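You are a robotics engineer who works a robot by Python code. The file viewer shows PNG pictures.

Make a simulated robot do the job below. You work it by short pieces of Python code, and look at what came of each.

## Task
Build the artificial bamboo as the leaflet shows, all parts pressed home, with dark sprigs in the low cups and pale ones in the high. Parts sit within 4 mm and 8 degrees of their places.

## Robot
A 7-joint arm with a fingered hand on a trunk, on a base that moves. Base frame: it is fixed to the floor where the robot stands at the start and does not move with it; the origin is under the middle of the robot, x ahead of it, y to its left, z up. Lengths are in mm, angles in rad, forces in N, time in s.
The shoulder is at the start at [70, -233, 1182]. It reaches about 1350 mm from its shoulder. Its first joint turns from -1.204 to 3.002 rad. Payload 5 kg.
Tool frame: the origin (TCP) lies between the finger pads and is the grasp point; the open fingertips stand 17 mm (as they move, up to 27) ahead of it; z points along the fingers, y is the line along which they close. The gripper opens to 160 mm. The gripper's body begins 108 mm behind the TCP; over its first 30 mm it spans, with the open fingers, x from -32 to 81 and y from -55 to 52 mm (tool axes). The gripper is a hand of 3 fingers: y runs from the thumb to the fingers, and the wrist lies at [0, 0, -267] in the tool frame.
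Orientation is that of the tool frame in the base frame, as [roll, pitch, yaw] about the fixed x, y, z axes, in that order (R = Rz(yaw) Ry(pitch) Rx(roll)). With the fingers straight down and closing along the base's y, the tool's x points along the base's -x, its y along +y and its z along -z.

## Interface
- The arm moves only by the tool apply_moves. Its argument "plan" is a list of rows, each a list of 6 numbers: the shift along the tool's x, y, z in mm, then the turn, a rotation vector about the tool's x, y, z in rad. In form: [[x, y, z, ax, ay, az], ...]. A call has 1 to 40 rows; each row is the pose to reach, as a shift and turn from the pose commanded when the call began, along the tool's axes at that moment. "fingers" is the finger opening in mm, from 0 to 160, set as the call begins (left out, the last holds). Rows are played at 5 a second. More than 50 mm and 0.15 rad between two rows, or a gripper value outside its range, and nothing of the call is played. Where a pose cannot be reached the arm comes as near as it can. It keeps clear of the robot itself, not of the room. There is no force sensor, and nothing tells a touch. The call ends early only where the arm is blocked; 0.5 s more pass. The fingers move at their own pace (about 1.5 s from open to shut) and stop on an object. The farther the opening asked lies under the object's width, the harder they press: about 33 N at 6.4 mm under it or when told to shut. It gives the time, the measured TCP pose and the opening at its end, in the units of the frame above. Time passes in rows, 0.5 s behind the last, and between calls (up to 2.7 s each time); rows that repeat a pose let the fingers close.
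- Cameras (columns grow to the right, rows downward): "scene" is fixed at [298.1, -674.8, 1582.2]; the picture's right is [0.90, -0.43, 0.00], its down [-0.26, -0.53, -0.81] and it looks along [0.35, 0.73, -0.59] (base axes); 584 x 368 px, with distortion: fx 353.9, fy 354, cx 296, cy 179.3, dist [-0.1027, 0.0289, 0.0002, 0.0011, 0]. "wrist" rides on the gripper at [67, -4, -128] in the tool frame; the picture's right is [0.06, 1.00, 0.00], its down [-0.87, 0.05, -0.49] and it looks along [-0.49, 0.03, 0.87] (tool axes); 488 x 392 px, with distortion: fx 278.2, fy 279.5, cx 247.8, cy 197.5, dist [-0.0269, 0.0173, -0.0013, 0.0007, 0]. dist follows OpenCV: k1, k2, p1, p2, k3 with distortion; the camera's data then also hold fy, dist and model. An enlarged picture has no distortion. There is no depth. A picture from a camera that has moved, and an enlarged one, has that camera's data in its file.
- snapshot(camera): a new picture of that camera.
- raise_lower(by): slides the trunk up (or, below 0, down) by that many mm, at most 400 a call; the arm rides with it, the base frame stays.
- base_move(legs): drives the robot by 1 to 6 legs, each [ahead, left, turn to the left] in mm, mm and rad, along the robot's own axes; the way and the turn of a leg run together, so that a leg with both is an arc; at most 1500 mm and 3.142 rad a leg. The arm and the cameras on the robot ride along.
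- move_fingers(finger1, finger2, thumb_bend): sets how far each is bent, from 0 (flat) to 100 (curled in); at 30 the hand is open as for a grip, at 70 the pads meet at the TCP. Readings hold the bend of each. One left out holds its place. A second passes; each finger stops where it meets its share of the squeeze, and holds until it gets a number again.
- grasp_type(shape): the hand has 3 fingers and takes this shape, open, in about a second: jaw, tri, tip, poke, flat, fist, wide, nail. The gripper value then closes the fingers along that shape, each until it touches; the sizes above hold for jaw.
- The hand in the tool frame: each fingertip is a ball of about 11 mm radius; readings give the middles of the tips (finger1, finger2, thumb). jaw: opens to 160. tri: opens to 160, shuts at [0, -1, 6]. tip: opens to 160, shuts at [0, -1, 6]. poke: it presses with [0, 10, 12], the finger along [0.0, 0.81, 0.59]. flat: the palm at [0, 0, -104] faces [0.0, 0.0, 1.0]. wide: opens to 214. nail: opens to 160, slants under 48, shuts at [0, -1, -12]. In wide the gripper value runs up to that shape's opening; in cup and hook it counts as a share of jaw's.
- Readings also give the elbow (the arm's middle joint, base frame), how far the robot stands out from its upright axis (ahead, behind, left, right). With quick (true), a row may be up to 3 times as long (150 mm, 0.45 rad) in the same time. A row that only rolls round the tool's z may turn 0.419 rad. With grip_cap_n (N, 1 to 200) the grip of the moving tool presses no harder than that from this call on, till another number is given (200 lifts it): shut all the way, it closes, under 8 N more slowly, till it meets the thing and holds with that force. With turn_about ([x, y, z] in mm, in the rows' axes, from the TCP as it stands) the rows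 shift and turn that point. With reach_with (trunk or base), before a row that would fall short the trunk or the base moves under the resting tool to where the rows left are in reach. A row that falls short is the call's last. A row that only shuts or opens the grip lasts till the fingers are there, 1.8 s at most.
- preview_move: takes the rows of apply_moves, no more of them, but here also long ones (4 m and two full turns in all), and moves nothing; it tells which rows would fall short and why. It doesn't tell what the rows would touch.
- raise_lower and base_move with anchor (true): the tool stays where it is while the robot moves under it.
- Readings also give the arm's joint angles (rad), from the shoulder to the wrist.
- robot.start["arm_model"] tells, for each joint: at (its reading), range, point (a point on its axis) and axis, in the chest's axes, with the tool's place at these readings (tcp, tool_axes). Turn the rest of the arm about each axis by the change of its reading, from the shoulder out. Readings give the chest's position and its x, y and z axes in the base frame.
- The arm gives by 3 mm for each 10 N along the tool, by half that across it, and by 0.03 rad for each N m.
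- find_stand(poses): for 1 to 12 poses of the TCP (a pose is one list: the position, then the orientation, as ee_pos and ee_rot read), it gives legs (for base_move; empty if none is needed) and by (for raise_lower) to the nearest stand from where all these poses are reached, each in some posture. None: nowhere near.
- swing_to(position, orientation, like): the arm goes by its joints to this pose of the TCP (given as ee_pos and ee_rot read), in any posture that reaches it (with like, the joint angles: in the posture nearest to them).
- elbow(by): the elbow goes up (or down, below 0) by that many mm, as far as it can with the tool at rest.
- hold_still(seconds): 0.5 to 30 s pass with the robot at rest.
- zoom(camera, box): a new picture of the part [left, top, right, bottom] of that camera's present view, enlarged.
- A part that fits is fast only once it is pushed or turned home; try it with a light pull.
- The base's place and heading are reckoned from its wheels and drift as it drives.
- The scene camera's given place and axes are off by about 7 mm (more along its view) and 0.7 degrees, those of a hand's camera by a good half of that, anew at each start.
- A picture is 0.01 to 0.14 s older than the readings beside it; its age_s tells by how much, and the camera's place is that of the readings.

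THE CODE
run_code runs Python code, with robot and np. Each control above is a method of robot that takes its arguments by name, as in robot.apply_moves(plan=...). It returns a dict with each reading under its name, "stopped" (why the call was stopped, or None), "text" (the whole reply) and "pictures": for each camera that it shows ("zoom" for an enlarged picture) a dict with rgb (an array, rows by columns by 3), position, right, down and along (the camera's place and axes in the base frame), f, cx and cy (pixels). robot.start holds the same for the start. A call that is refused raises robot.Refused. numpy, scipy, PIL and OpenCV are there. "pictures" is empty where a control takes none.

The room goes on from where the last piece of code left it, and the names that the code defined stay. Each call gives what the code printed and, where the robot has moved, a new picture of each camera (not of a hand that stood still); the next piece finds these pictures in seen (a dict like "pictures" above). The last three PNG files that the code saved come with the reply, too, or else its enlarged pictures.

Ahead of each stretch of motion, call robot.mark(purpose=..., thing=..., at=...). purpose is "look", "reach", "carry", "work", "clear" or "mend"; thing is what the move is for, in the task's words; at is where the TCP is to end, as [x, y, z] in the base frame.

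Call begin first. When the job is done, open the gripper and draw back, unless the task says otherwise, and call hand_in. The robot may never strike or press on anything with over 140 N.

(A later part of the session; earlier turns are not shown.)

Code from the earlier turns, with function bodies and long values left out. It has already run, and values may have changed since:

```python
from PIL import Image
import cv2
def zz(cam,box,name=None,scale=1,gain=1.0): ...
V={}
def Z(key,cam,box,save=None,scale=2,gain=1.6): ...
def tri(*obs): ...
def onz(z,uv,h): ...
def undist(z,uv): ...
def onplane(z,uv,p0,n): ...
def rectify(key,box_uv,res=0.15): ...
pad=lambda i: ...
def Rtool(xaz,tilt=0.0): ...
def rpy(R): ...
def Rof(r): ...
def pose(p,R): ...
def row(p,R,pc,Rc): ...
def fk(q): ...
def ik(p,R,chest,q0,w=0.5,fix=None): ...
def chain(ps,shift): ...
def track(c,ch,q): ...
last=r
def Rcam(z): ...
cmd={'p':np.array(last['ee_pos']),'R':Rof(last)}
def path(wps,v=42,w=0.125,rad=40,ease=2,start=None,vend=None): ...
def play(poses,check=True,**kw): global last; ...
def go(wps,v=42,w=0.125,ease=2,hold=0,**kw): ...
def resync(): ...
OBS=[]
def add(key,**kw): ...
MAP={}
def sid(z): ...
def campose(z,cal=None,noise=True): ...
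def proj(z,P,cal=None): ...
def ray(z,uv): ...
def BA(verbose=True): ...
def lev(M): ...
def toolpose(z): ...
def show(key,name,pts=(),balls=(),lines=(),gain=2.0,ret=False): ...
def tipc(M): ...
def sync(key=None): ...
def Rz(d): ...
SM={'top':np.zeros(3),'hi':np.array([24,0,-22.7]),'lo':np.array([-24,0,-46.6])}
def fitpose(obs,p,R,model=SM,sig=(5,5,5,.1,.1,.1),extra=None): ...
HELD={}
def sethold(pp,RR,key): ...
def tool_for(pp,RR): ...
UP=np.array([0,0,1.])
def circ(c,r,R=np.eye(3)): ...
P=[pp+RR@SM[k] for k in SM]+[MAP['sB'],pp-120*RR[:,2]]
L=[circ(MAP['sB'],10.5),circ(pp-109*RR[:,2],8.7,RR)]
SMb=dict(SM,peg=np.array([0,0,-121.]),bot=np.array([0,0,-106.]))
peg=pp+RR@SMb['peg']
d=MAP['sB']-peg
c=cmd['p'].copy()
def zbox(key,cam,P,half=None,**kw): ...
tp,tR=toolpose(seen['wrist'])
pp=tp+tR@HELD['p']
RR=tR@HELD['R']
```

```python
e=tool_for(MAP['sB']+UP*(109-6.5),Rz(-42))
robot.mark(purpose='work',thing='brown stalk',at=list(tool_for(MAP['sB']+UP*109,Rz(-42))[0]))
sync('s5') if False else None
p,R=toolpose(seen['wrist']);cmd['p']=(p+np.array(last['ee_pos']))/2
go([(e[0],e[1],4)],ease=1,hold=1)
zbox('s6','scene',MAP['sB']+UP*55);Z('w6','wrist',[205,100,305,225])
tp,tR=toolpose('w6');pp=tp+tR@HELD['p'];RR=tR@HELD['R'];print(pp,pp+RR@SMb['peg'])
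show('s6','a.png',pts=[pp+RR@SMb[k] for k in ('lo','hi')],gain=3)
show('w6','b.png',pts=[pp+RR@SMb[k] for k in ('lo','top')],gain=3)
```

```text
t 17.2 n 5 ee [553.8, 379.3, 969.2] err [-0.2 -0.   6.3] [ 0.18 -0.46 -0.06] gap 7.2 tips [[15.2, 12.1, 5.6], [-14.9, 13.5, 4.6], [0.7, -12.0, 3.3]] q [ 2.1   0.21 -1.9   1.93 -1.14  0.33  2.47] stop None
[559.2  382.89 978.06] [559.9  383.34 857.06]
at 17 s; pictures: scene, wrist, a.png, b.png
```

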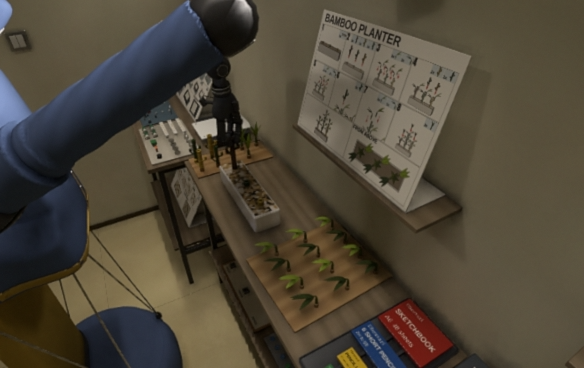

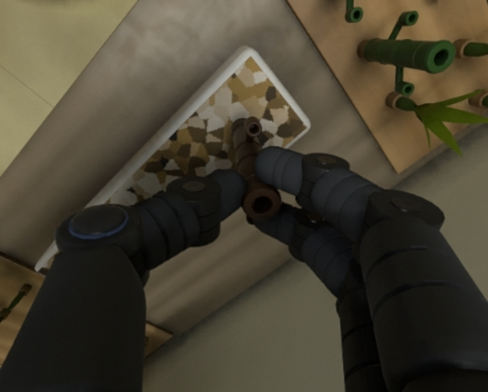

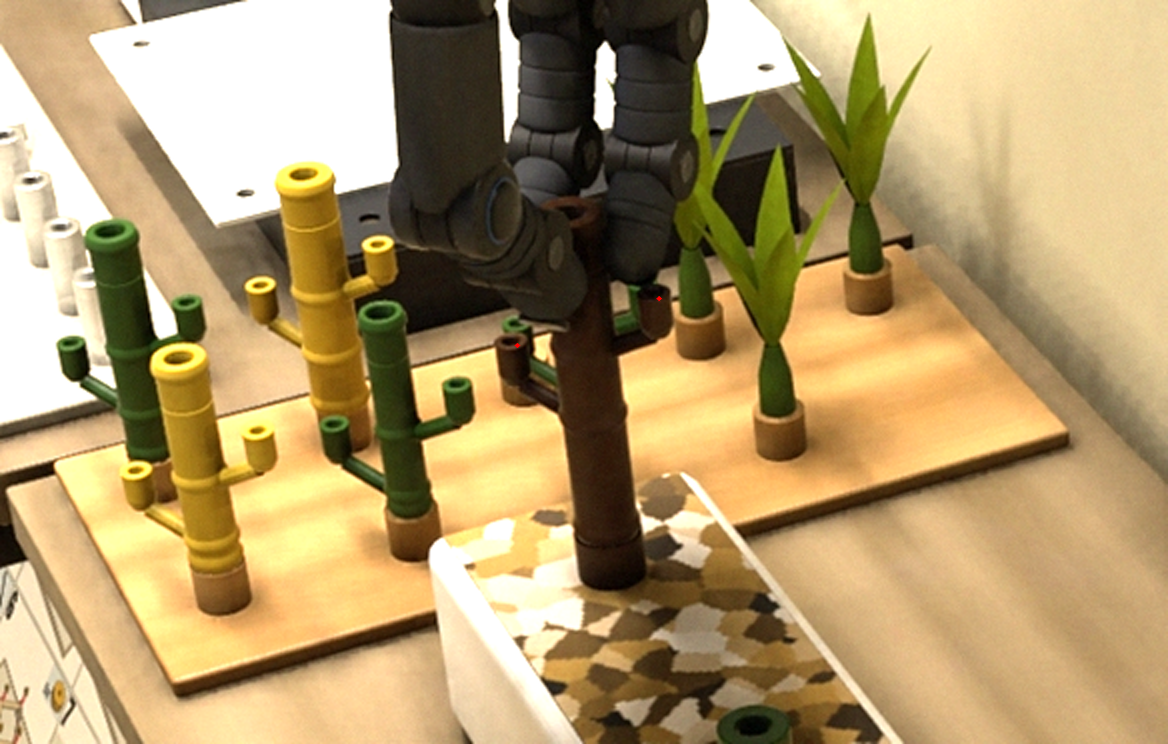

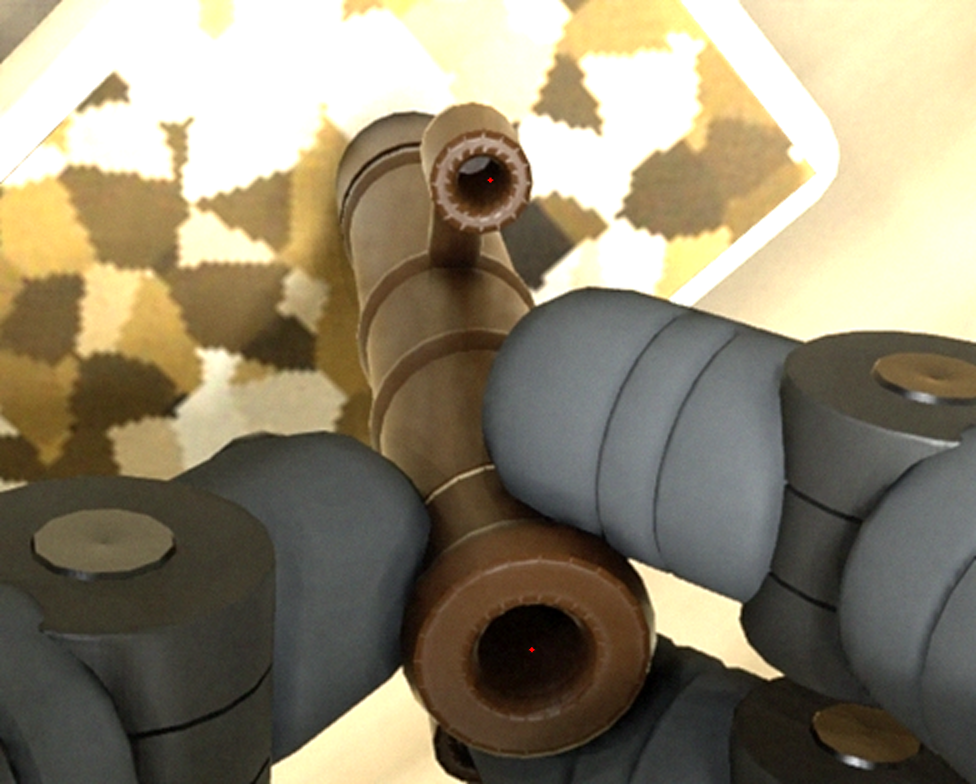

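```python
c=cmd['p'].copy()
go([(c+UP*8.3,cmd['R'],5)],ease=1)
zbox('s7','scene',MAP['sB']+UP*55)
def crop(key,P,w=90,h=90,mag=4,gain=3.0):
    z=V[key];s=z['scale'];u=(proj(z,P)+.5)/s-.5
    M=np.array([[mag,0,w*mag/2-mag*u[0]],[0,mag,h*mag/2-mag*u[1]]])
    return np.clip(cv2.warpAffine(z['rgb'].astype(np.float32),M,(w*mag,h*mag),flags=cv2.INTER_CUBIC)*gain,0,255).astype(np.uint8)
Image.fromarray(np.hstack([crop(k,MAP['sB']+UP*35,w=90,h=150,gain=4) for k in ('s5','s6','s7')])).save('a.png')
```

```text
t 18.0 n 3 ee [554.6, 379.4, 970.4] err [ 0.6  0.1 -0.8] [-0.03 -0.34 -0.01] gap 7.0 tips [[15.2, 12.1, 5.6], [-14.5, 14.3, 6.2], [0.7, -12.0, 3.3]] q [ 2.1   0.21 -1.89  1.93 -1.15  0.34  2.47] stop None
at 18 s; pictures: scene, wrist, a.png
```

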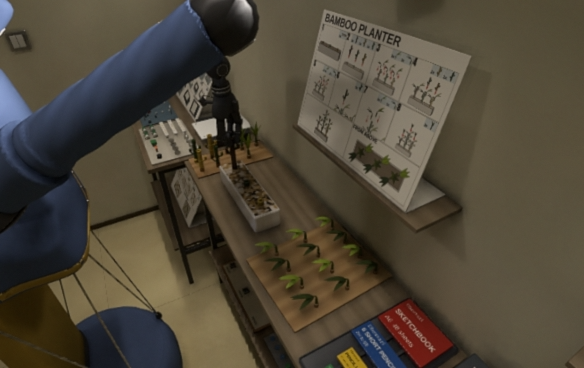

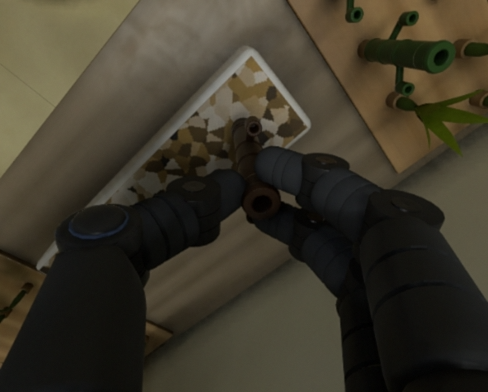

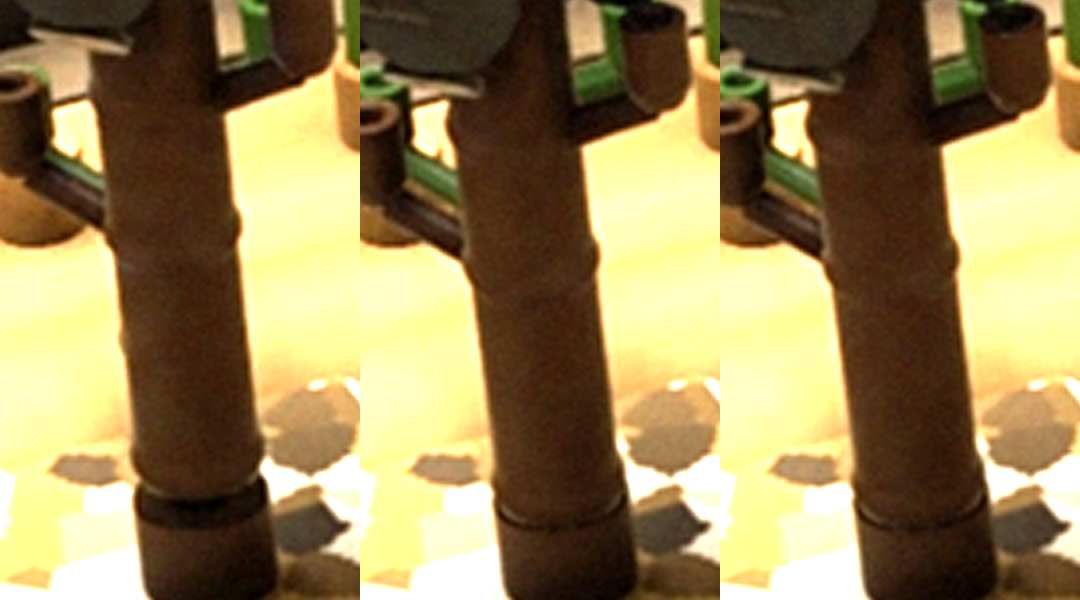

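```python
Z('w7','wrist',[205,100,305,225])
def shift(k1,k2,uv,h=30,s=8):
    a=cv2.cvtColor(V[k1]['rgb'],cv2.COLOR_RGB2GRAY).astype(np.float32);b=cv2.cvtColor(V[k2]['rgb'],cv2.COLOR_RGB2GRAY).astype(np.float32)
    u,v=int(uv[0]/2),int(uv[1]/2);t=a[v-h:v+h,u-h:u+h];m=cv2.matchTemplate(b[v-h-s:v+h+s,u-h-s:u+h+s],t,cv2.TM_CCOEFF_NORMED)
    j,i=np.unravel_index(m.argmax(),m.shape);sub=lambda l,c,r:(l-r)/(2*(l-2*c+r))
    try: return np.array([i-s+sub(*m[j,i-1:i+2]),j-s+sub(*m[j-1:j+2,i])])*2,round(float(m.max()),2)
    except Exception: return None
for k in ('w6','w7'): print(k,'top',shift('w4',k,(530,650),45),'cup',shift('w4',k,(489,181),22,12),'thumb',shift('w4',k,(105,545),40),'f1',shift('w4',k,(560,400),40))
u=proj('s6',MAP['sB']+UP*55);print(shift('s6','s7',u,25),shift('s6','s7',proj('s6',MAP['sB']+UP*5),20))
print(toolpose('w6')[0],toolpose('w7')[0])
Image.fromarray(np.hstack([crop(k,MAP['sB']+UP*5,w=70,h=70,mag=6,gain=5) for k in ('s6','s7')])).save('a.png')
```

```text
w6 top (array([1.31, 7.9 ]), 0.97) cup (array([-8.25,  0.56]), 0.98) thumb (array([ 1.5 , -0.29]), 0.63) f1 (array([-5.84,  5.59]), 0.96)
w7 top (array([-0.75,  1.58]), 0.97) cup (array([-7.28, -2.42]), 0.97) thumb (array([ 1.09, -0.74]), 0.61) f1 (array([-5.75,  1.29]), 0.97)
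(array([-0.11,  0.04]), 1.0) (array([-0.04,  0.01]), 1.0)
[554.6  378.29 968.91] [554.87 378.25 969.32]
at 18 s; pictures: a.png
```

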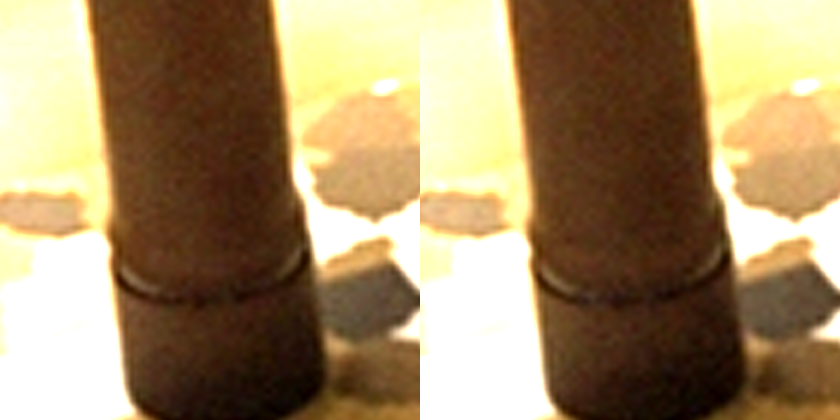

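```python
go([(cmd['p']+UP*2,cmd['R'],5)],ease=0.02)
zbox('s8','scene',MAP['sB']+UP*55);Z('w8','wrist',[205,100,305,225])
print(shift('s6','s8',u,25),shift('s6','s8',proj('s6',MAP['sB']+UP*5),20),shift('w4','w8',(530,650),45),toolpose('w8')[0],cmd['p'])
Image.fromarray(np.hstack([crop(k,MAP['sB']+UP*5,w=70,h=70,mag=4,gain=5) for k in ('s6','s8')])).save('a.png')
```

```text
t 18.4 n 1 ee [554.7, 379.6, 970.8] err [ 0.7  0.3 -2.4] [-0.11 -0.27 -0.01] gap 6.7 tips [[15.2, 12.1, 5.6], [-14.5, 14.3, 6.2], [0.7, -12.0, 3.3]] q [ 2.1   0.21 -1.89  1.93 -1.15  0.34  2.47] stop None
(array([-0.08, -0.01]), 1.0) (array([-0.05,  0.01]), 1.0) (array([-2.58, -0.69]), 0.97) [554.92 378.41 969.79] [554.03 379.32 973.24]
at 18 s; pictures: scene, wrist, a.png
```

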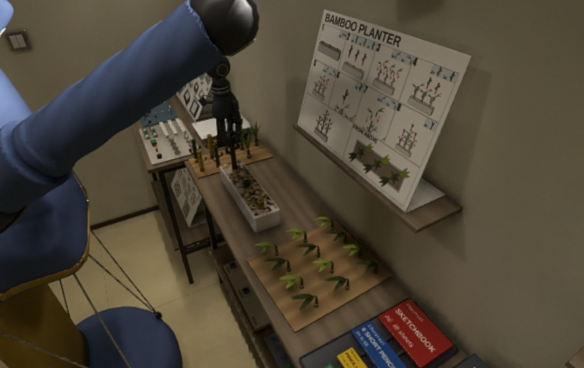

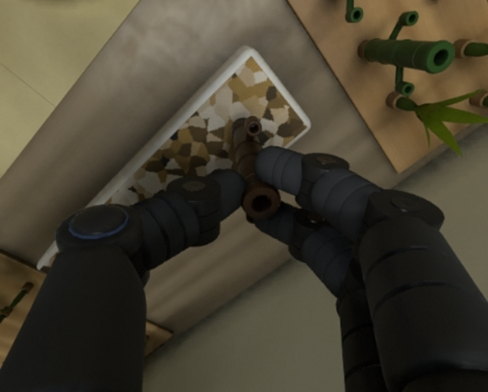

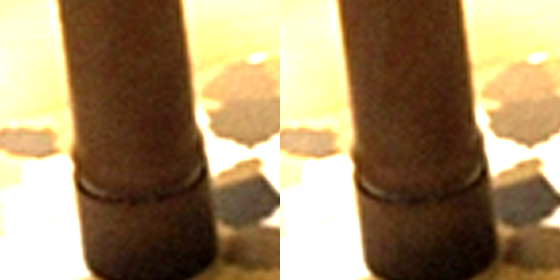

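```python
def release_reach(nxt,R,thing_old,thing_new,open_=36,back=None,lift=45,via=(),above=30,vend=16):
    c=cmd['p'].copy();Rc=cmd['R'];n=np.array(last['ee_pos']) if back is None else c+back
    robot.mark(purpose='clear',thing=thing_old,at=list(n+UP*lift))
    ps=[(n,Rc)]*2+path([(n+UP*lift,Rc,30)],start=(n,Rc),ease=1)
    return ps
A=Rtool(137.5)
g=MAP['G1top']+[0,0,-6.5]-A[:,1]*5.3
robot.mark(purpose='clear',thing='brown stalk',at=list(cmd['p']+UP*35))
n=cmd['p']-UP*2.5
play([(n,cmd['R'])]*2+[(n+UP*10,cmd['R']),(n+UP*35,cmd['R'])],fingers=36)
zbox('s9','scene',MAP['sB']+UP*55,save='a.png',gain=2.5);Z('w9','wrist',[190,70,320,220],'b.png',2,3.0)
```

```text
t 19.7 n 4 ee [552.9, 380.9, 1006.4] err [-1.1  1.6  0.7] [ 0.1  -0.38 -0.06] gap 37.5 tips [[14.2, 29.4, 6.1], [-15.3, 29.4, 5.8], [0.5, -30.2, 5.3]] q [ 2.14  0.22 -1.87  1.92 -1.17  0.39  2.46] stop None
at 20 s; pictures: scene, wrist, a.png, b.png
```

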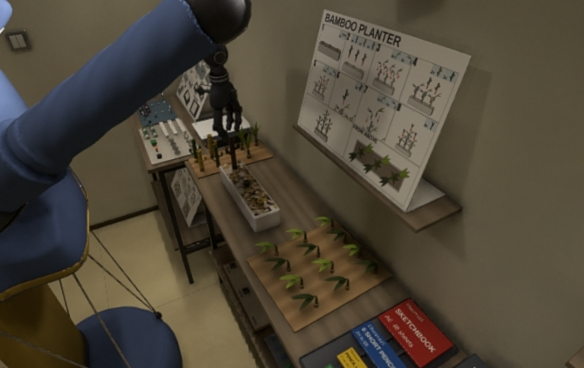

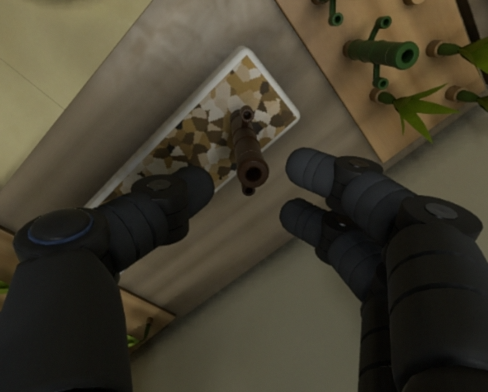

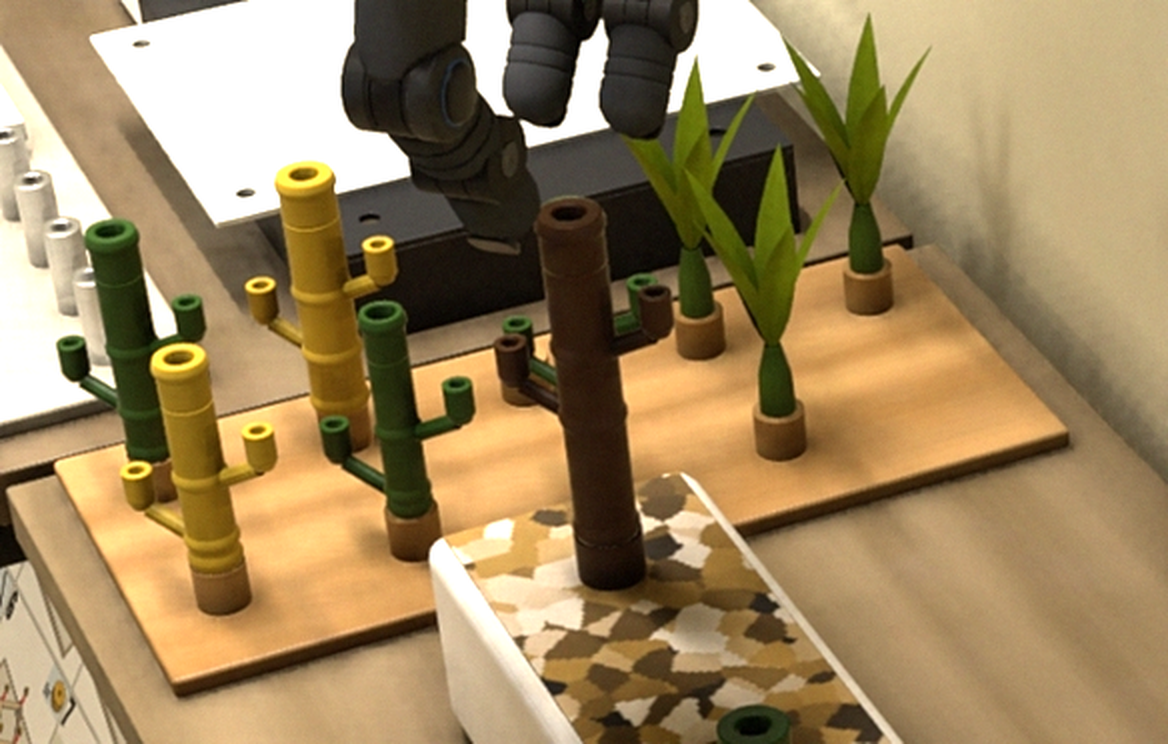

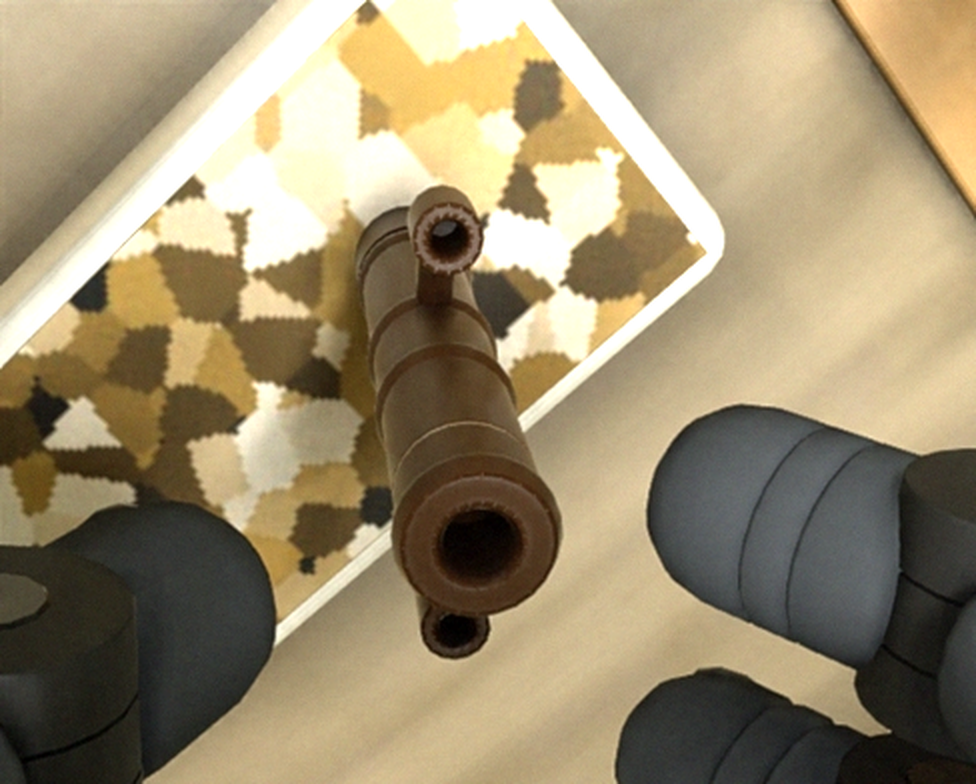

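```python
add('w9',pB1top=(479,543),pB1lo=(447,238),pB1hi=(455,630));add('s9',pB1top=(570,213),pB1lo=(511,343),pB1hi=(656,292))
add('w8',pB1top=(530-2.6,650-.7))
sd=BA(False)
def rep(s):
    d=MAP[s+'hi']-MAP[s+'lo'];print(s,MAP[s+'top'],MAP[s+'hi'],MAP[s+'lo'],'az',np.degrees(np.arctan2(d[1],d[0])).round(1))
rep('pB1');print(toolpose('w9')[0]-cmd['p'])
g=MAP['G1top']+[0,0,-6.5]-A[:,1]*5.3
robot.mark(purpose='reach',thing='thick green stalk',at=list(g))
go([(cmd['p']+[8,45,4],A),(g+[0,-8,60],A),(g+[0,0,25],A,30),(g,A,16)])
Z('w10','wrist',[195,105,325,245]);tp,tR=toolpose('w10');print(tR.T@(MAP['G1top']-tp))
show('w10','a.png',pts=[MAP['G1'+k] for k in SM],gain=3)
```

```text
pB1 [558.08 383.17 980.05] [576.65 367.56 957.23] [539.87 398.16 933.14] az -39.8
[-1.34  0.11  0.69]
t 21.8 n 9 ee [590.3, 520.5, 897.0] err [0.5 1.1 2.1] [ 0.11 -0.18 -0.05] gap 37.2 tips [[14.2, 29.4, 6.1], [-15.3, 29.4, 5.8], [0.5, -30.2, 5.3]] q [ 2.   -0.09 -1.95  1.58 -1.14  0.41  2.42] stop None
[ 0.04  4.05 -6.09]
at 22 s; pictures: scene, wrist, a.png
```

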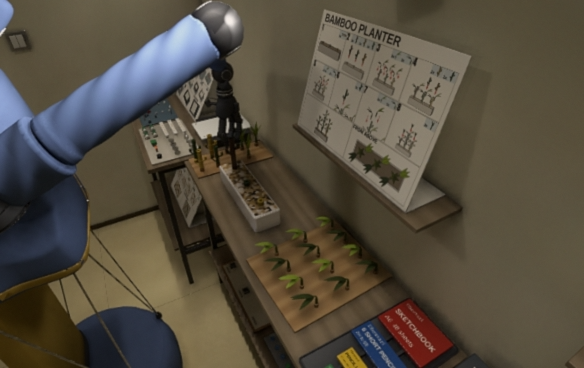

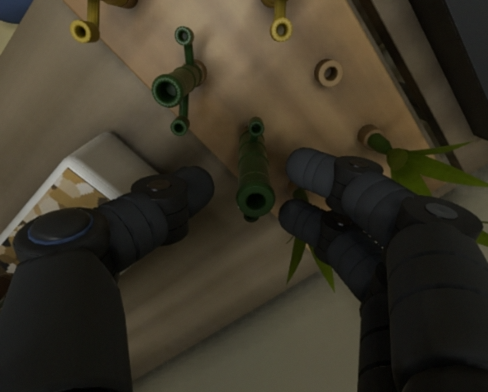

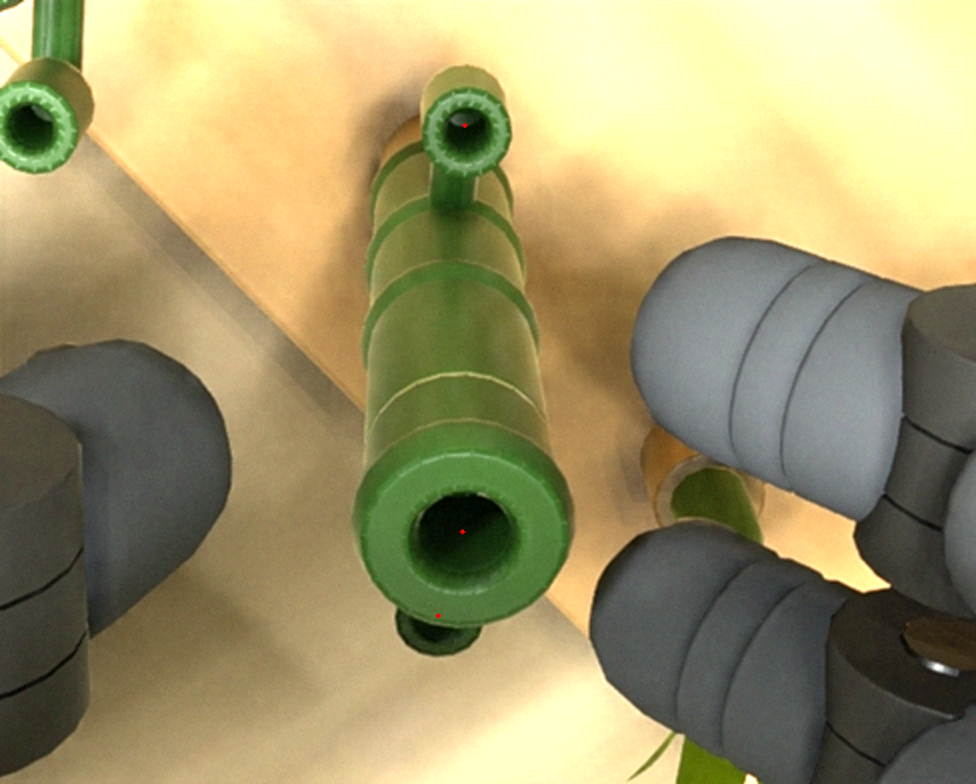

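```python
add('w10',G1top=(463,537),G1lo=(467,130))
LEN={'B1':110.5}
for s in ('G1','Y1','G2','Y2','G3'): LEN[s]=110.5-(MAP['B1top'][2]-MAP[s+'top'][2])
print(LEN)
def grip_stalk(s,key,yoff=5.5,zoff=-6.5,xoff=0,cap=30):
    tp,tR=toolpose(key);d=tR.T@(MAP[s+'top']-tp)-np.array([xoff,yoff,zoff]);print('corr',d)
    g=cmd['p']+tR@d
    play([(g,cmd['R'])]*2,fingers=0,grip_cap_n=cap)
    Z(key+'c','wrist',[195,105,325,245]);d=MAP[s+'hi']-MAP[s+'lo']
    sethold(MAP[s+'top'],Rz(np.degrees(np.arctan2(d[1],d[0]))),key+'c')
    print('top moved',shift(key,key+'c',proj(key,MAP[s+'top']),35,25),'expected',proj(key+'c',MAP[s+'top'])-proj(key,MAP[s+'top']),'lo',shift(key,key+'c',proj(key,MAP[s+'lo']),18,25),proj(key+'c',MAP[s+'lo'])-proj(key,MAP[s+'lo']))
grip_stalk('G1','w10')
show('w10c','a.png',pts=[MAP['G1'+k] for k in SM],gain=3)
```

```text
{'B1': 110.5, 'G1': np.float64(96.25210291307769), 'Y1': np.float64(90.10313476045201), 'G2': np.float64(86.05819847700616), 'Y2': np.float64(78.6207119913405), 'G3': np.float64(76.22824110415547)}
corr [ 0.04 -1.45  0.41]
t 22.7 n 2 ee [589.8, 519.3, 897.3] err [1.  1.  2.8] [ 0.2  -0.26 -0.05] gap 19.8 tips [[15.0, 20.5, 6.1], [-15.0, 21.0, 5.9], [0.1, -19.9, 5.0]] q [ 2.   -0.09 -1.95  1.58 -1.14  0.41  2.42] stop None
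top moved (array([20.23, -2.07]), 0.99) expected [13.71  0.56] lo (array([16.23, -2.08]), 0.99) [11.07  1.72]
at 23 s; pictures: scene, wrist, a.png
```

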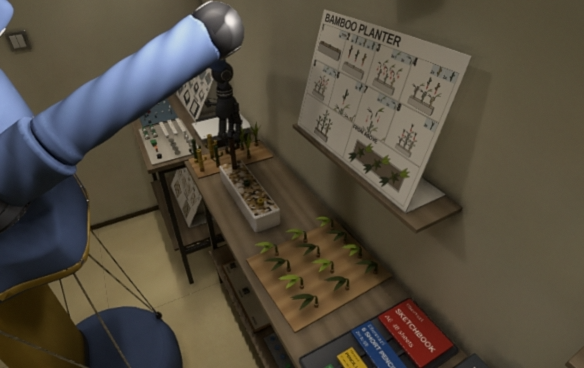

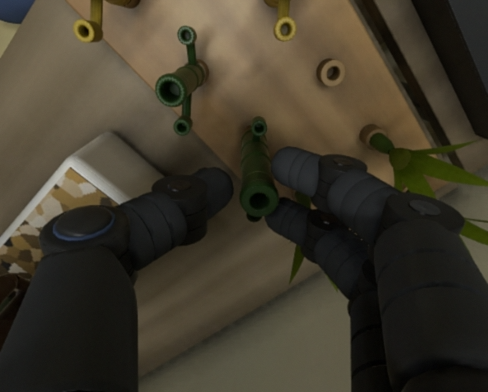

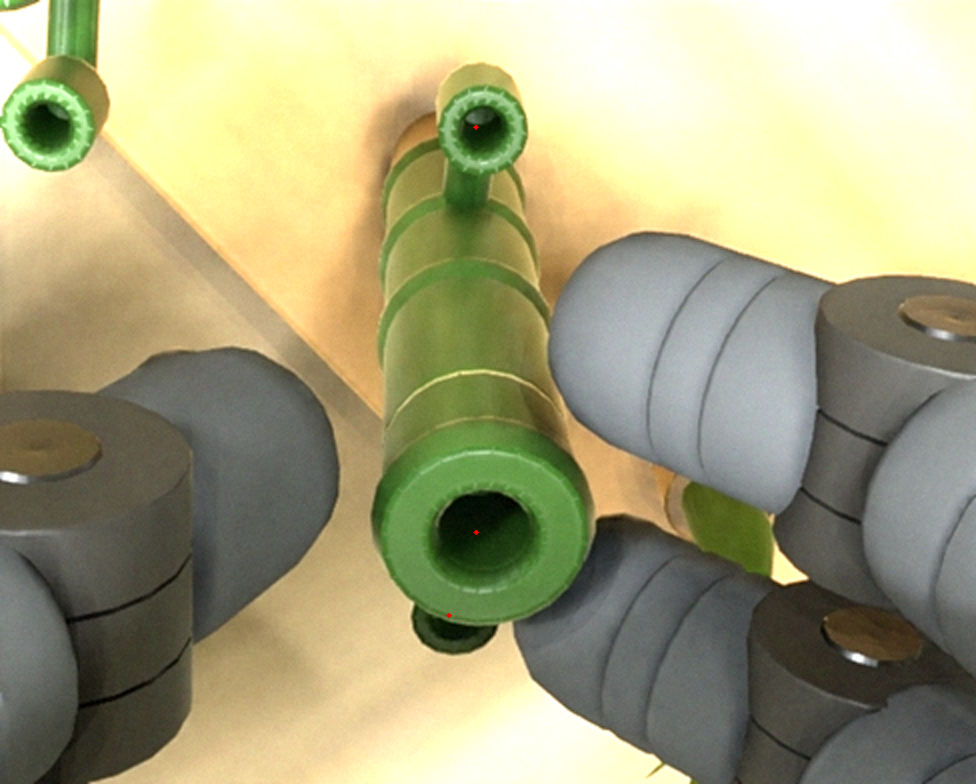

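```python
play([(cmd['p'],cmd['R'])],fingers=0)
Z('w10d','wrist',[195,105,325,245])
show('w10d','a.png',pts=[MAP['G1'+k] for k in SM],gain=3)
print(shift('w10c','w10d',(483,535),35,25),shift('w10c','w10d',(483,128),18,25))
```

```text
t 23.6 n 1 ee [589.9, 519.3, 897.1] err [1.1 1.  2.6] [ 0.2  -0.26 -0.05] gap 8.9 tips [[15.4, 14.9, 5.0], [-15.5, 16.1, 5.9], [-0.2, -10.8, 4.5]] q [ 2.   -0.09 -1.95  1.58 -1.14  0.41  2.42] stop None
(array([15.43,  3.17]), 0.98) (array([-2.45,  0.02]), 0.98)
at 24 s; pictures: scene, wrist, a.png
```

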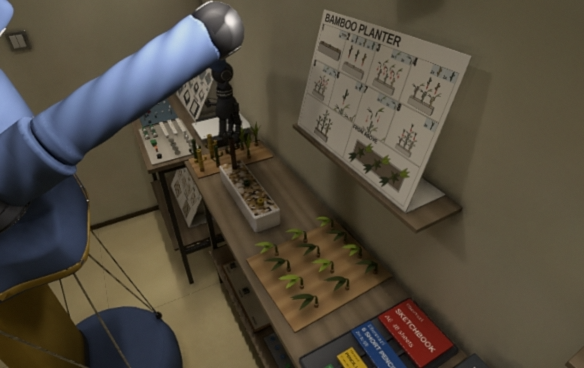

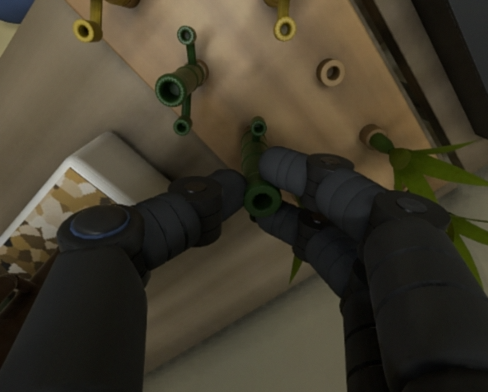

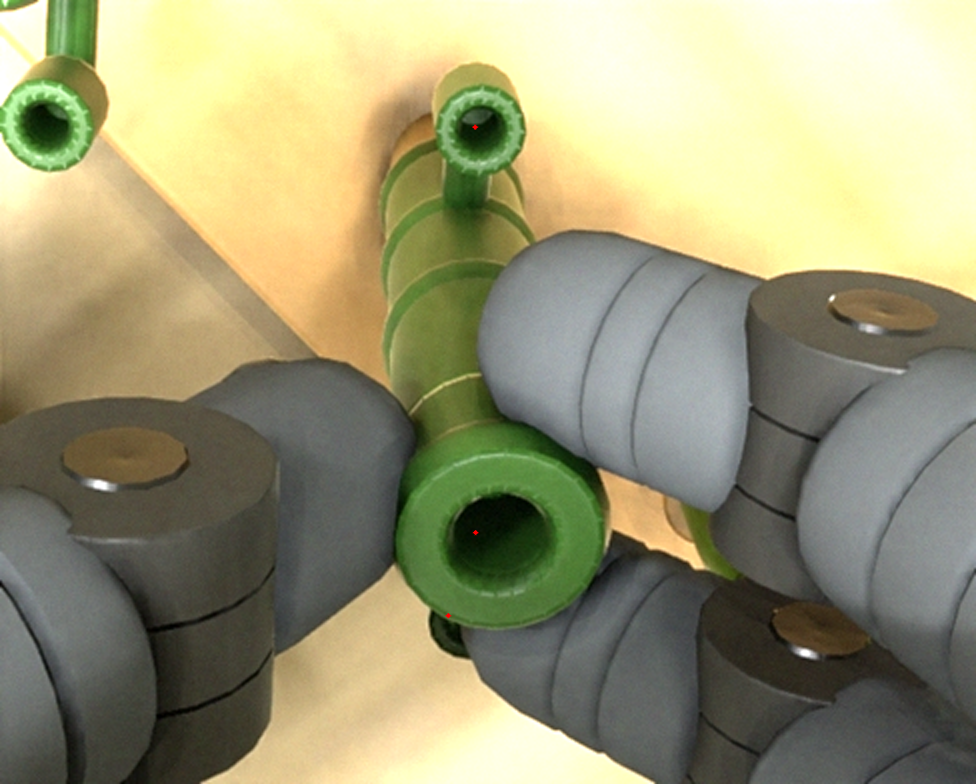

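```python
add('w10c',G1top=(483,535),G1lo=(483,128),G3hi=(47,125));add('w10d',G3hi=(47,125))
sd=BA(False);print(sid(V['w10c']),sid(V['w10d']))
def smodel(s): return dict(SM,peg=np.array([0,0,-LEN[s]-11.]),bot=np.array([0,0,-LEN[s]+3]),base=np.array([0,0,-LEN[s]]))
def fit_in_holder(s,key,top,lo):
    b=MAP[s+'top']-UP*(LEN[s]+4)
    pp,RR=fitpose([(key,'top',top),(key,'lo',lo)],MAP[s+'top'],Rz(-42.5),extra=lambda p,R:(p-R[:,2]*(LEN[s]+4)-b)/np.array([.4,.4,.7]))
    sethold(pp,RR,key);return pp,RR
pp,RR=fit_in_holder('G1','w10d',(500,539),(480,128))
def offs(): # measured minus commanded, at rest
    return (toolpose(seen['wrist'])[0]+np.array(last['ee_pos']))/2-cmd['p']
e=tool_for(MAP['sG']+UP*(LEN['G1']+24),Rz(-42.3))
robot.mark(purpose='carry',thing='thick green stalk',at=list(e[0]-UP*24))
c=cmd['p'].copy();print(offs())
# pass in front of the brown stalk (top 980): the peg stays 60 mm clear of its axis
r=go([(c+RR[:,2]*22,cmd['R'],12),(c+[0,0,125],e[1],40),(np.array([575,440,1105]),e[1]),(np.array([563,320,1105]),e[1]),(e[0]+[0,6,55],e[1]),(e[0],e[1],25)])
Z('w11','wrist',[205,100,305,225]);zbox('s11','scene',MAP['sG']+UP*60)
def look_stalk(s,wk,sk,sock,gain=3):
    tp,tR=toolpose(wk);pp=tp+tR@HELD['p'];RR=tR@HELD['R'];m=smodel(s)
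    for k in (wk,sk): print(k,{n:proj(k,pp+RR@m[n]).round().tolist() for n in m},'sock',proj(k,sock).round())
    show(wk,'a.png',pts=[pp+RR@m[k] for k in ('top','lo')],lines=[circ(sock,10.3),circ(pp+RR@m['bot'],9.5,RR)],gain=gain)
    show(sk,'b.png',pts=[pp+RR@m[k] for k in ('lo','hi','peg')]+[sock],gain=2.6)
    return pp,RR
pp,RR=look_stalk('G1','w11','s11',MAP['sG'])
```

```text
(np.float64(536.7), np.float64(561.3), np.float64(1023.4)) (np.float64(536.7), np.float64(561.3), np.float64(1023.3))
fit [594.54 524.17 901.59] tilt [0.76 0.44] yaw -39.9 sd [0.37 0.25 0.68] [0.27 0.31 0.61] res [-0.  -0.6  0.   1.  -0.8  0.6  0.3]
[1.   1.13 1.98]
t 27.8 n 17 ee [559.5, 265.6, 984.9] err [-0.2  0.5  1.3] [-0.02 -0.18  0.06] gap 8.1 tips [[15.1, 14.5, 5.4], [-14.8, 14.8, 6.0], [-0.4, -10.7, 2.5]] q [ 2.19  0.36 -2.    2.   -1.14  0.42  2.4 ] stop None
w11 {'top': [527.0, 634.0], 'hi': [499.0, 724.0], 'lo': [505.0, 176.0], 'peg': [471.0, 223.0], 'bot': [476.0, 257.0], 'base': [475.0, 250.0]} sock [464. 195.]
s11 {'top': [571.0, 184.0], 'hi': [661.0, 270.0], 'lo': [504.0, 316.0], 'peg': [602.0, 509.0], 'bot': [599.0, 469.0], 'base': [599.0, 477.0]} sock [607. 550.]
at 28 s; pictures: scene, wrist, a.png, b.png
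```

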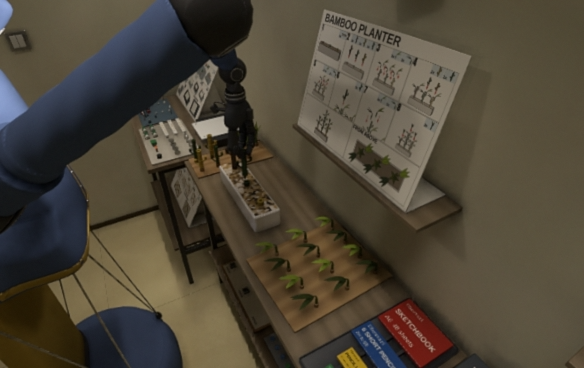

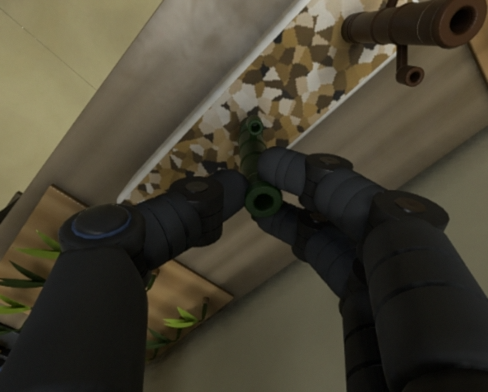

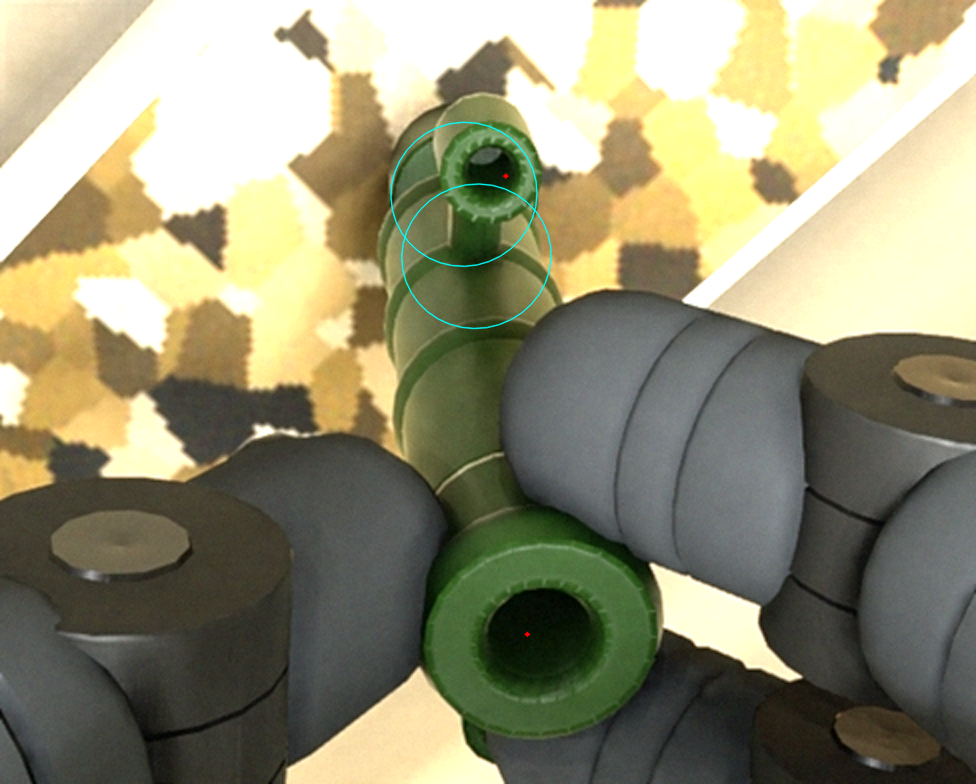

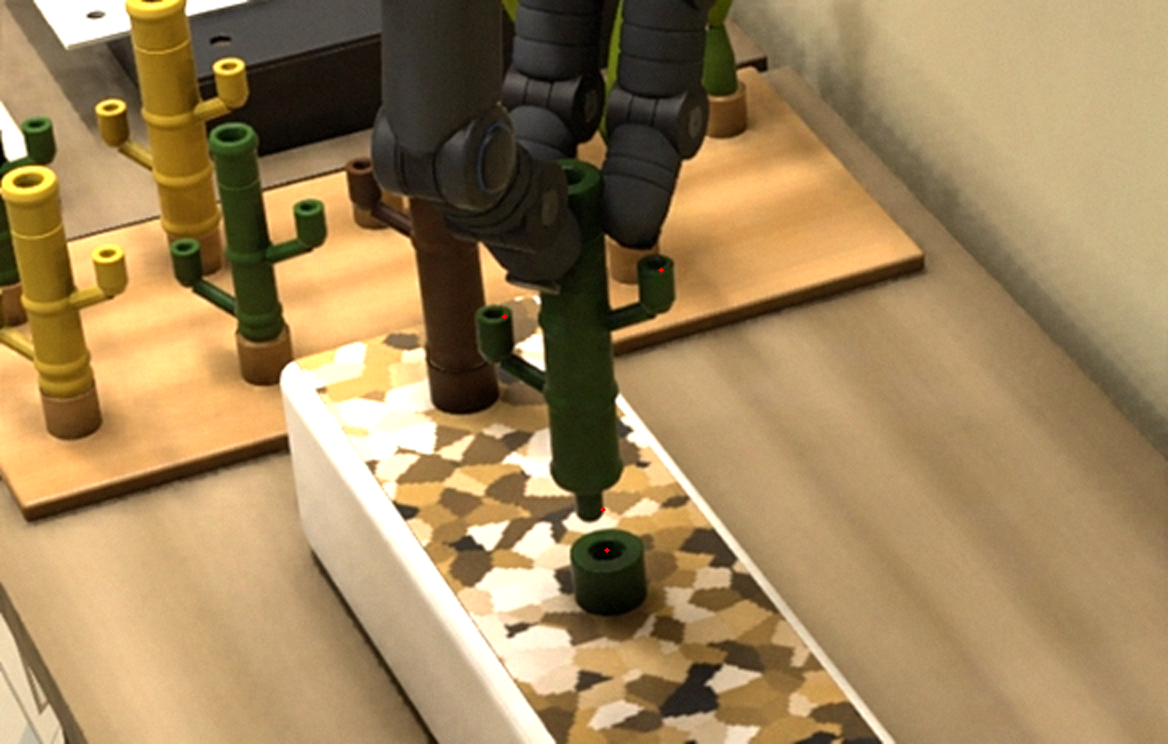

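```python
Z('w11b','wrist',[330,0,488,110])
m=smodel('G1')
pp,RR=fitpose([('w11','top',(543,640)),('w11','lo',(489,171)),('w11','bot',(455,250),3),('s11','lo',(494,315)),('s11','hi',(656,264)),('s11','peg',(590,512))],pp,RR,m)
sethold(pp,RR,'w11');print('peg',pp+RR@m['peg'],MAP['sG'])
def rel(e,key):
    """command that brings the hand, seen at rest in picture key, to the true pose e"""
    tp,tR=toolpose(key);return cmd['p']+(e[0]-tp),e[1]@tR.T@cmd['R']
def stalk_in(s,sock,key,depth=7,yaw=-42.3):
    a=rel(tool_for(sock+UP*(LEN[s]+11+5),Rz(yaw)),key);b=rel(tool_for(sock+UP*(LEN[s]+11-depth),Rz(yaw)),key)
    return go([(a[0],a[1],4),(b[0],b[1],5)],ease=1,w=0.04)
stalk_in('G1',MAP['sG'],'w11')
Z('w12','wrist',[205,100,305,225]);zbox('s12','scene',MAP['sG']+UP*60)
pp,RR=look_stalk('G1','w12','s12',MAP['sG'])
```

```text
fit [565.18 270.65 991.91] tilt [2.33 1.17] yaw -40.4 sd [0.18 0.14 0.27] [0.23 0.18 0.5 ] res [-0.3 -0.6 -0.3 -0.5 -1.1 -0.6  2.1 -1.7  2.1 -0.3  0.3 -0.7]
peg [560.82 268.46 884.77] [564.73 269.49 869.28]
t 29.5 n 7 ee [559.7, 266.1, 963.1] err [0.3 1.8 2.2] [ 0.03  0.05 -0.2 ] gap 8.1 tips [[15.1, 14.5, 5.4], [-14.8, 14.8, 6.0], [0.6, -11.0, 4.7]] q [ 2.16  0.37 -2.    2.04 -1.12  0.33  2.46] stop None
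w12 {'top': [542.0, 639.0], 'hi': [509.0, 725.0], 'lo': [489.0, 170.0], 'peg': [443.0, 213.0], 'bot': [452.0, 248.0], 'base': [450.0, 240.0]} sock [446. 228.]
s12 {'top': [579.0, 248.0], 'hi': [667.0, 332.0], 'lo': [512.0, 377.0], 'peg': [609.0, 568.0], 'bot': [605.0, 528.0], 'base': [606.0, 537.0]} sock [607. 550.]
at 30 s; pictures: scene, wrist, a.png, b.png
```

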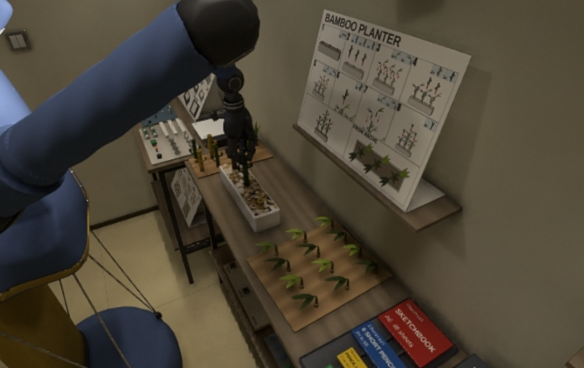

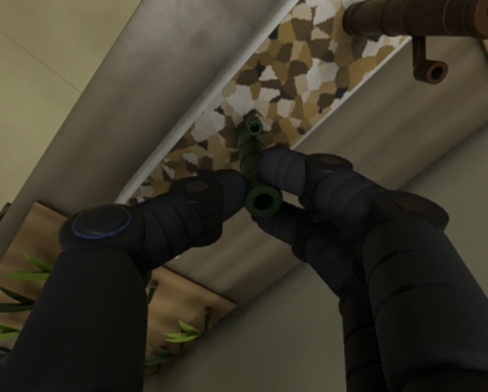

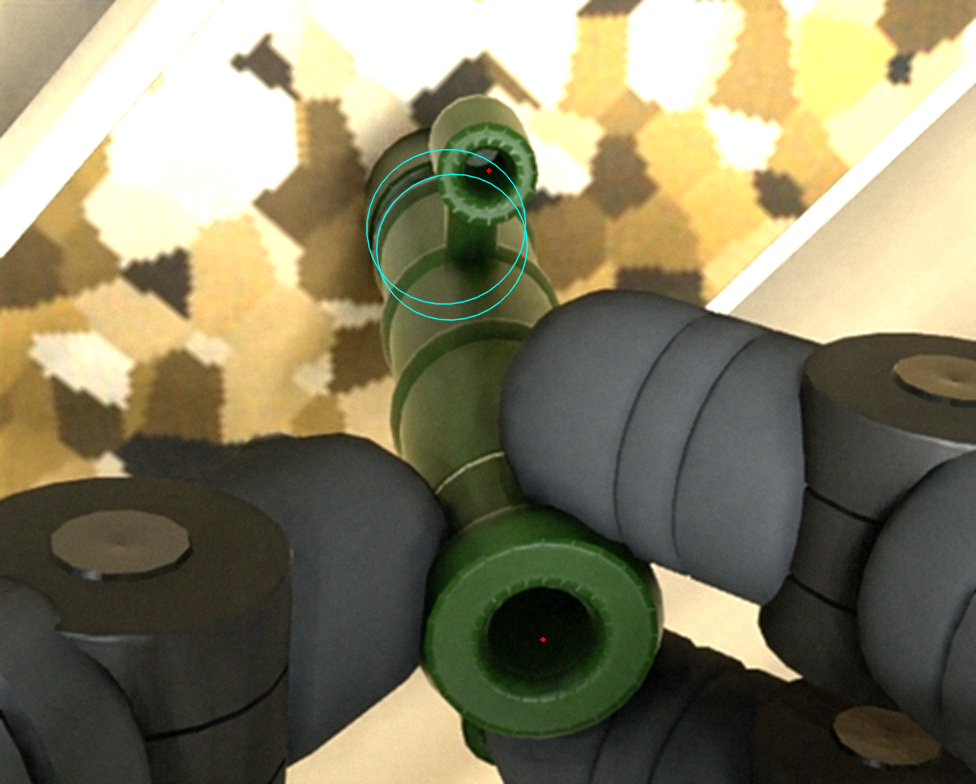

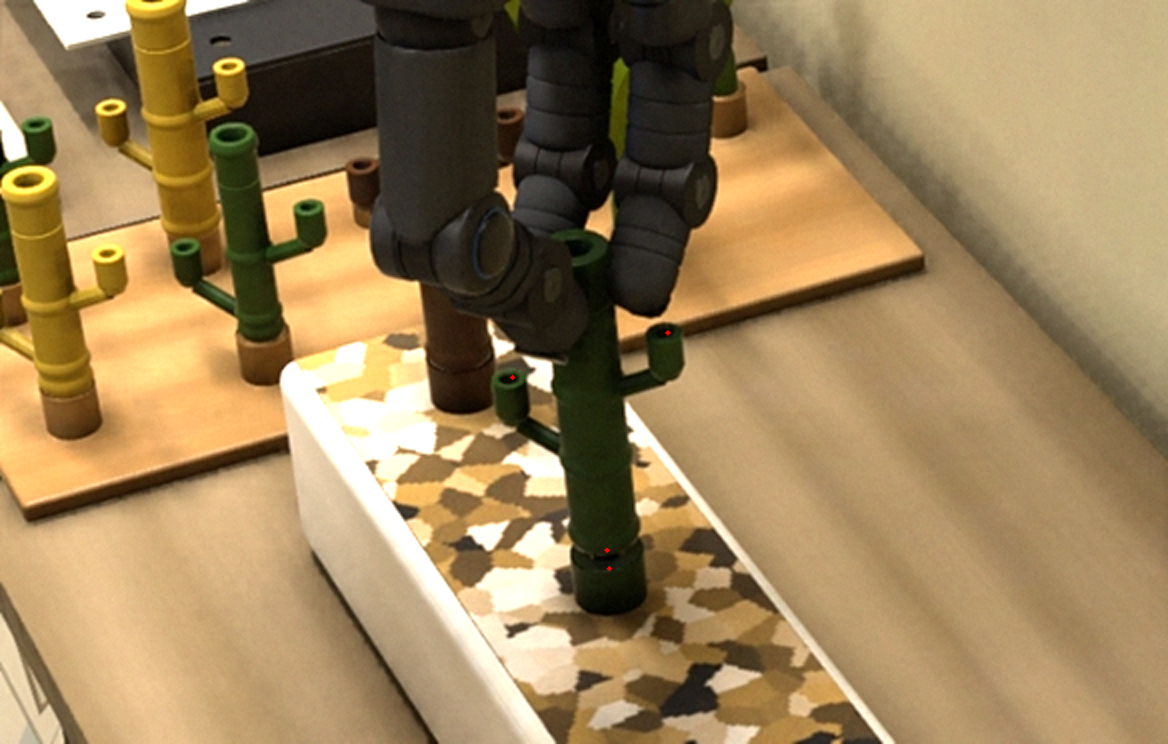

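```python
def stalk_press(s,sock,key,name,yaw=-42.3,over=6.5,pull=2.2):
    e=rel(tool_for(sock+UP*(LEN[s]-over),Rz(yaw)),key)
    robot.mark(purpose='work',thing=name,at=list(e[0]+UP*over))
    go([(e[0],e[1],5)],ease=1);z1=last['ee_pos'][2]
    zbox('t1','scene',sock+UP*50)
    play([(e[0]+UP*over*.7,e[1]),(e[0]+UP*(over+pull+.7),e[1])]);z2=last['ee_pos'][2]
    zbox('t2','scene',sock+UP*50)
    sh=shift('t1','t2',proj('t1',sock+UP*30),22);print('hand rose',round(z2-z1,1),'of',over+pull+.7,'part shift',sh)
    return sh is not None and np.abs(sh[0]).max()<1.2
def let_go(name,open_=36,down=2.5,lift=35):
    n=cmd['p']-UP*down;R=cmd['R']
    robot.mark(purpose='clear',thing=name,at=list(n+UP*lift))
    play([(n,R)]*2+[(n+UP*10,R),(n+UP*lift,R)],fingers=open_)
ok=stalk_press('G1',MAP['sG'],'w12','thick green stalk')
if ok:
    let_go('thick green stalk')
    zbox('s13','scene',MAP['sG']+UP*60,save='a.png',gain=2.5);Z('w13','wrist',[190,70,320,220],'b.png',2,3.0)
```

```text
t 30.6 n 4 ee [559.5, 264.4, 957.1] err [0.6 0.3 7.2] [ 0.27 -0.48 -0.25] gap 9.0 tips [[15.1, 14.5, 5.4], [-15.7, 15.7, 4.9], [0.5, -9.7, 3.5]] q [ 2.16  0.37 -2.01  2.04 -1.1   0.31  2.46] stop None
t 31.4 n 2 ee [558.6, 263.9, 958.1] err [-0.3 -0.2 -1.2] [ 0.16 -0.04 -0.2 ] gap 9.3 tips [[15.1, 14.5, 5.4], [-15.3, 15.1, 5.5], [0.5, -9.7, 3.5]] q [ 2.16  0.37 -2.01  2.04 -1.11  0.32  2.46] stop None
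hand rose 1.0 of 9.399999999999999 part shift (array([ 0.01, -0.03]), 1.0)
t 32.8 n 4 ee [557.6, 264.1, 992.9] err [-1.3  0.   1.1] [ 0.2  -0.16 -0.09] gap 35.8 tips [[15.1, 29.0, 7.7], [-15.4, 28.4, 6.2], [-0.1, -29.1, 4.8]] q [ 2.2   0.38 -1.99  2.04 -1.13  0.38  2.45] stop None
at 33 s; pictures: scene, wrist, a.png, b.png
```

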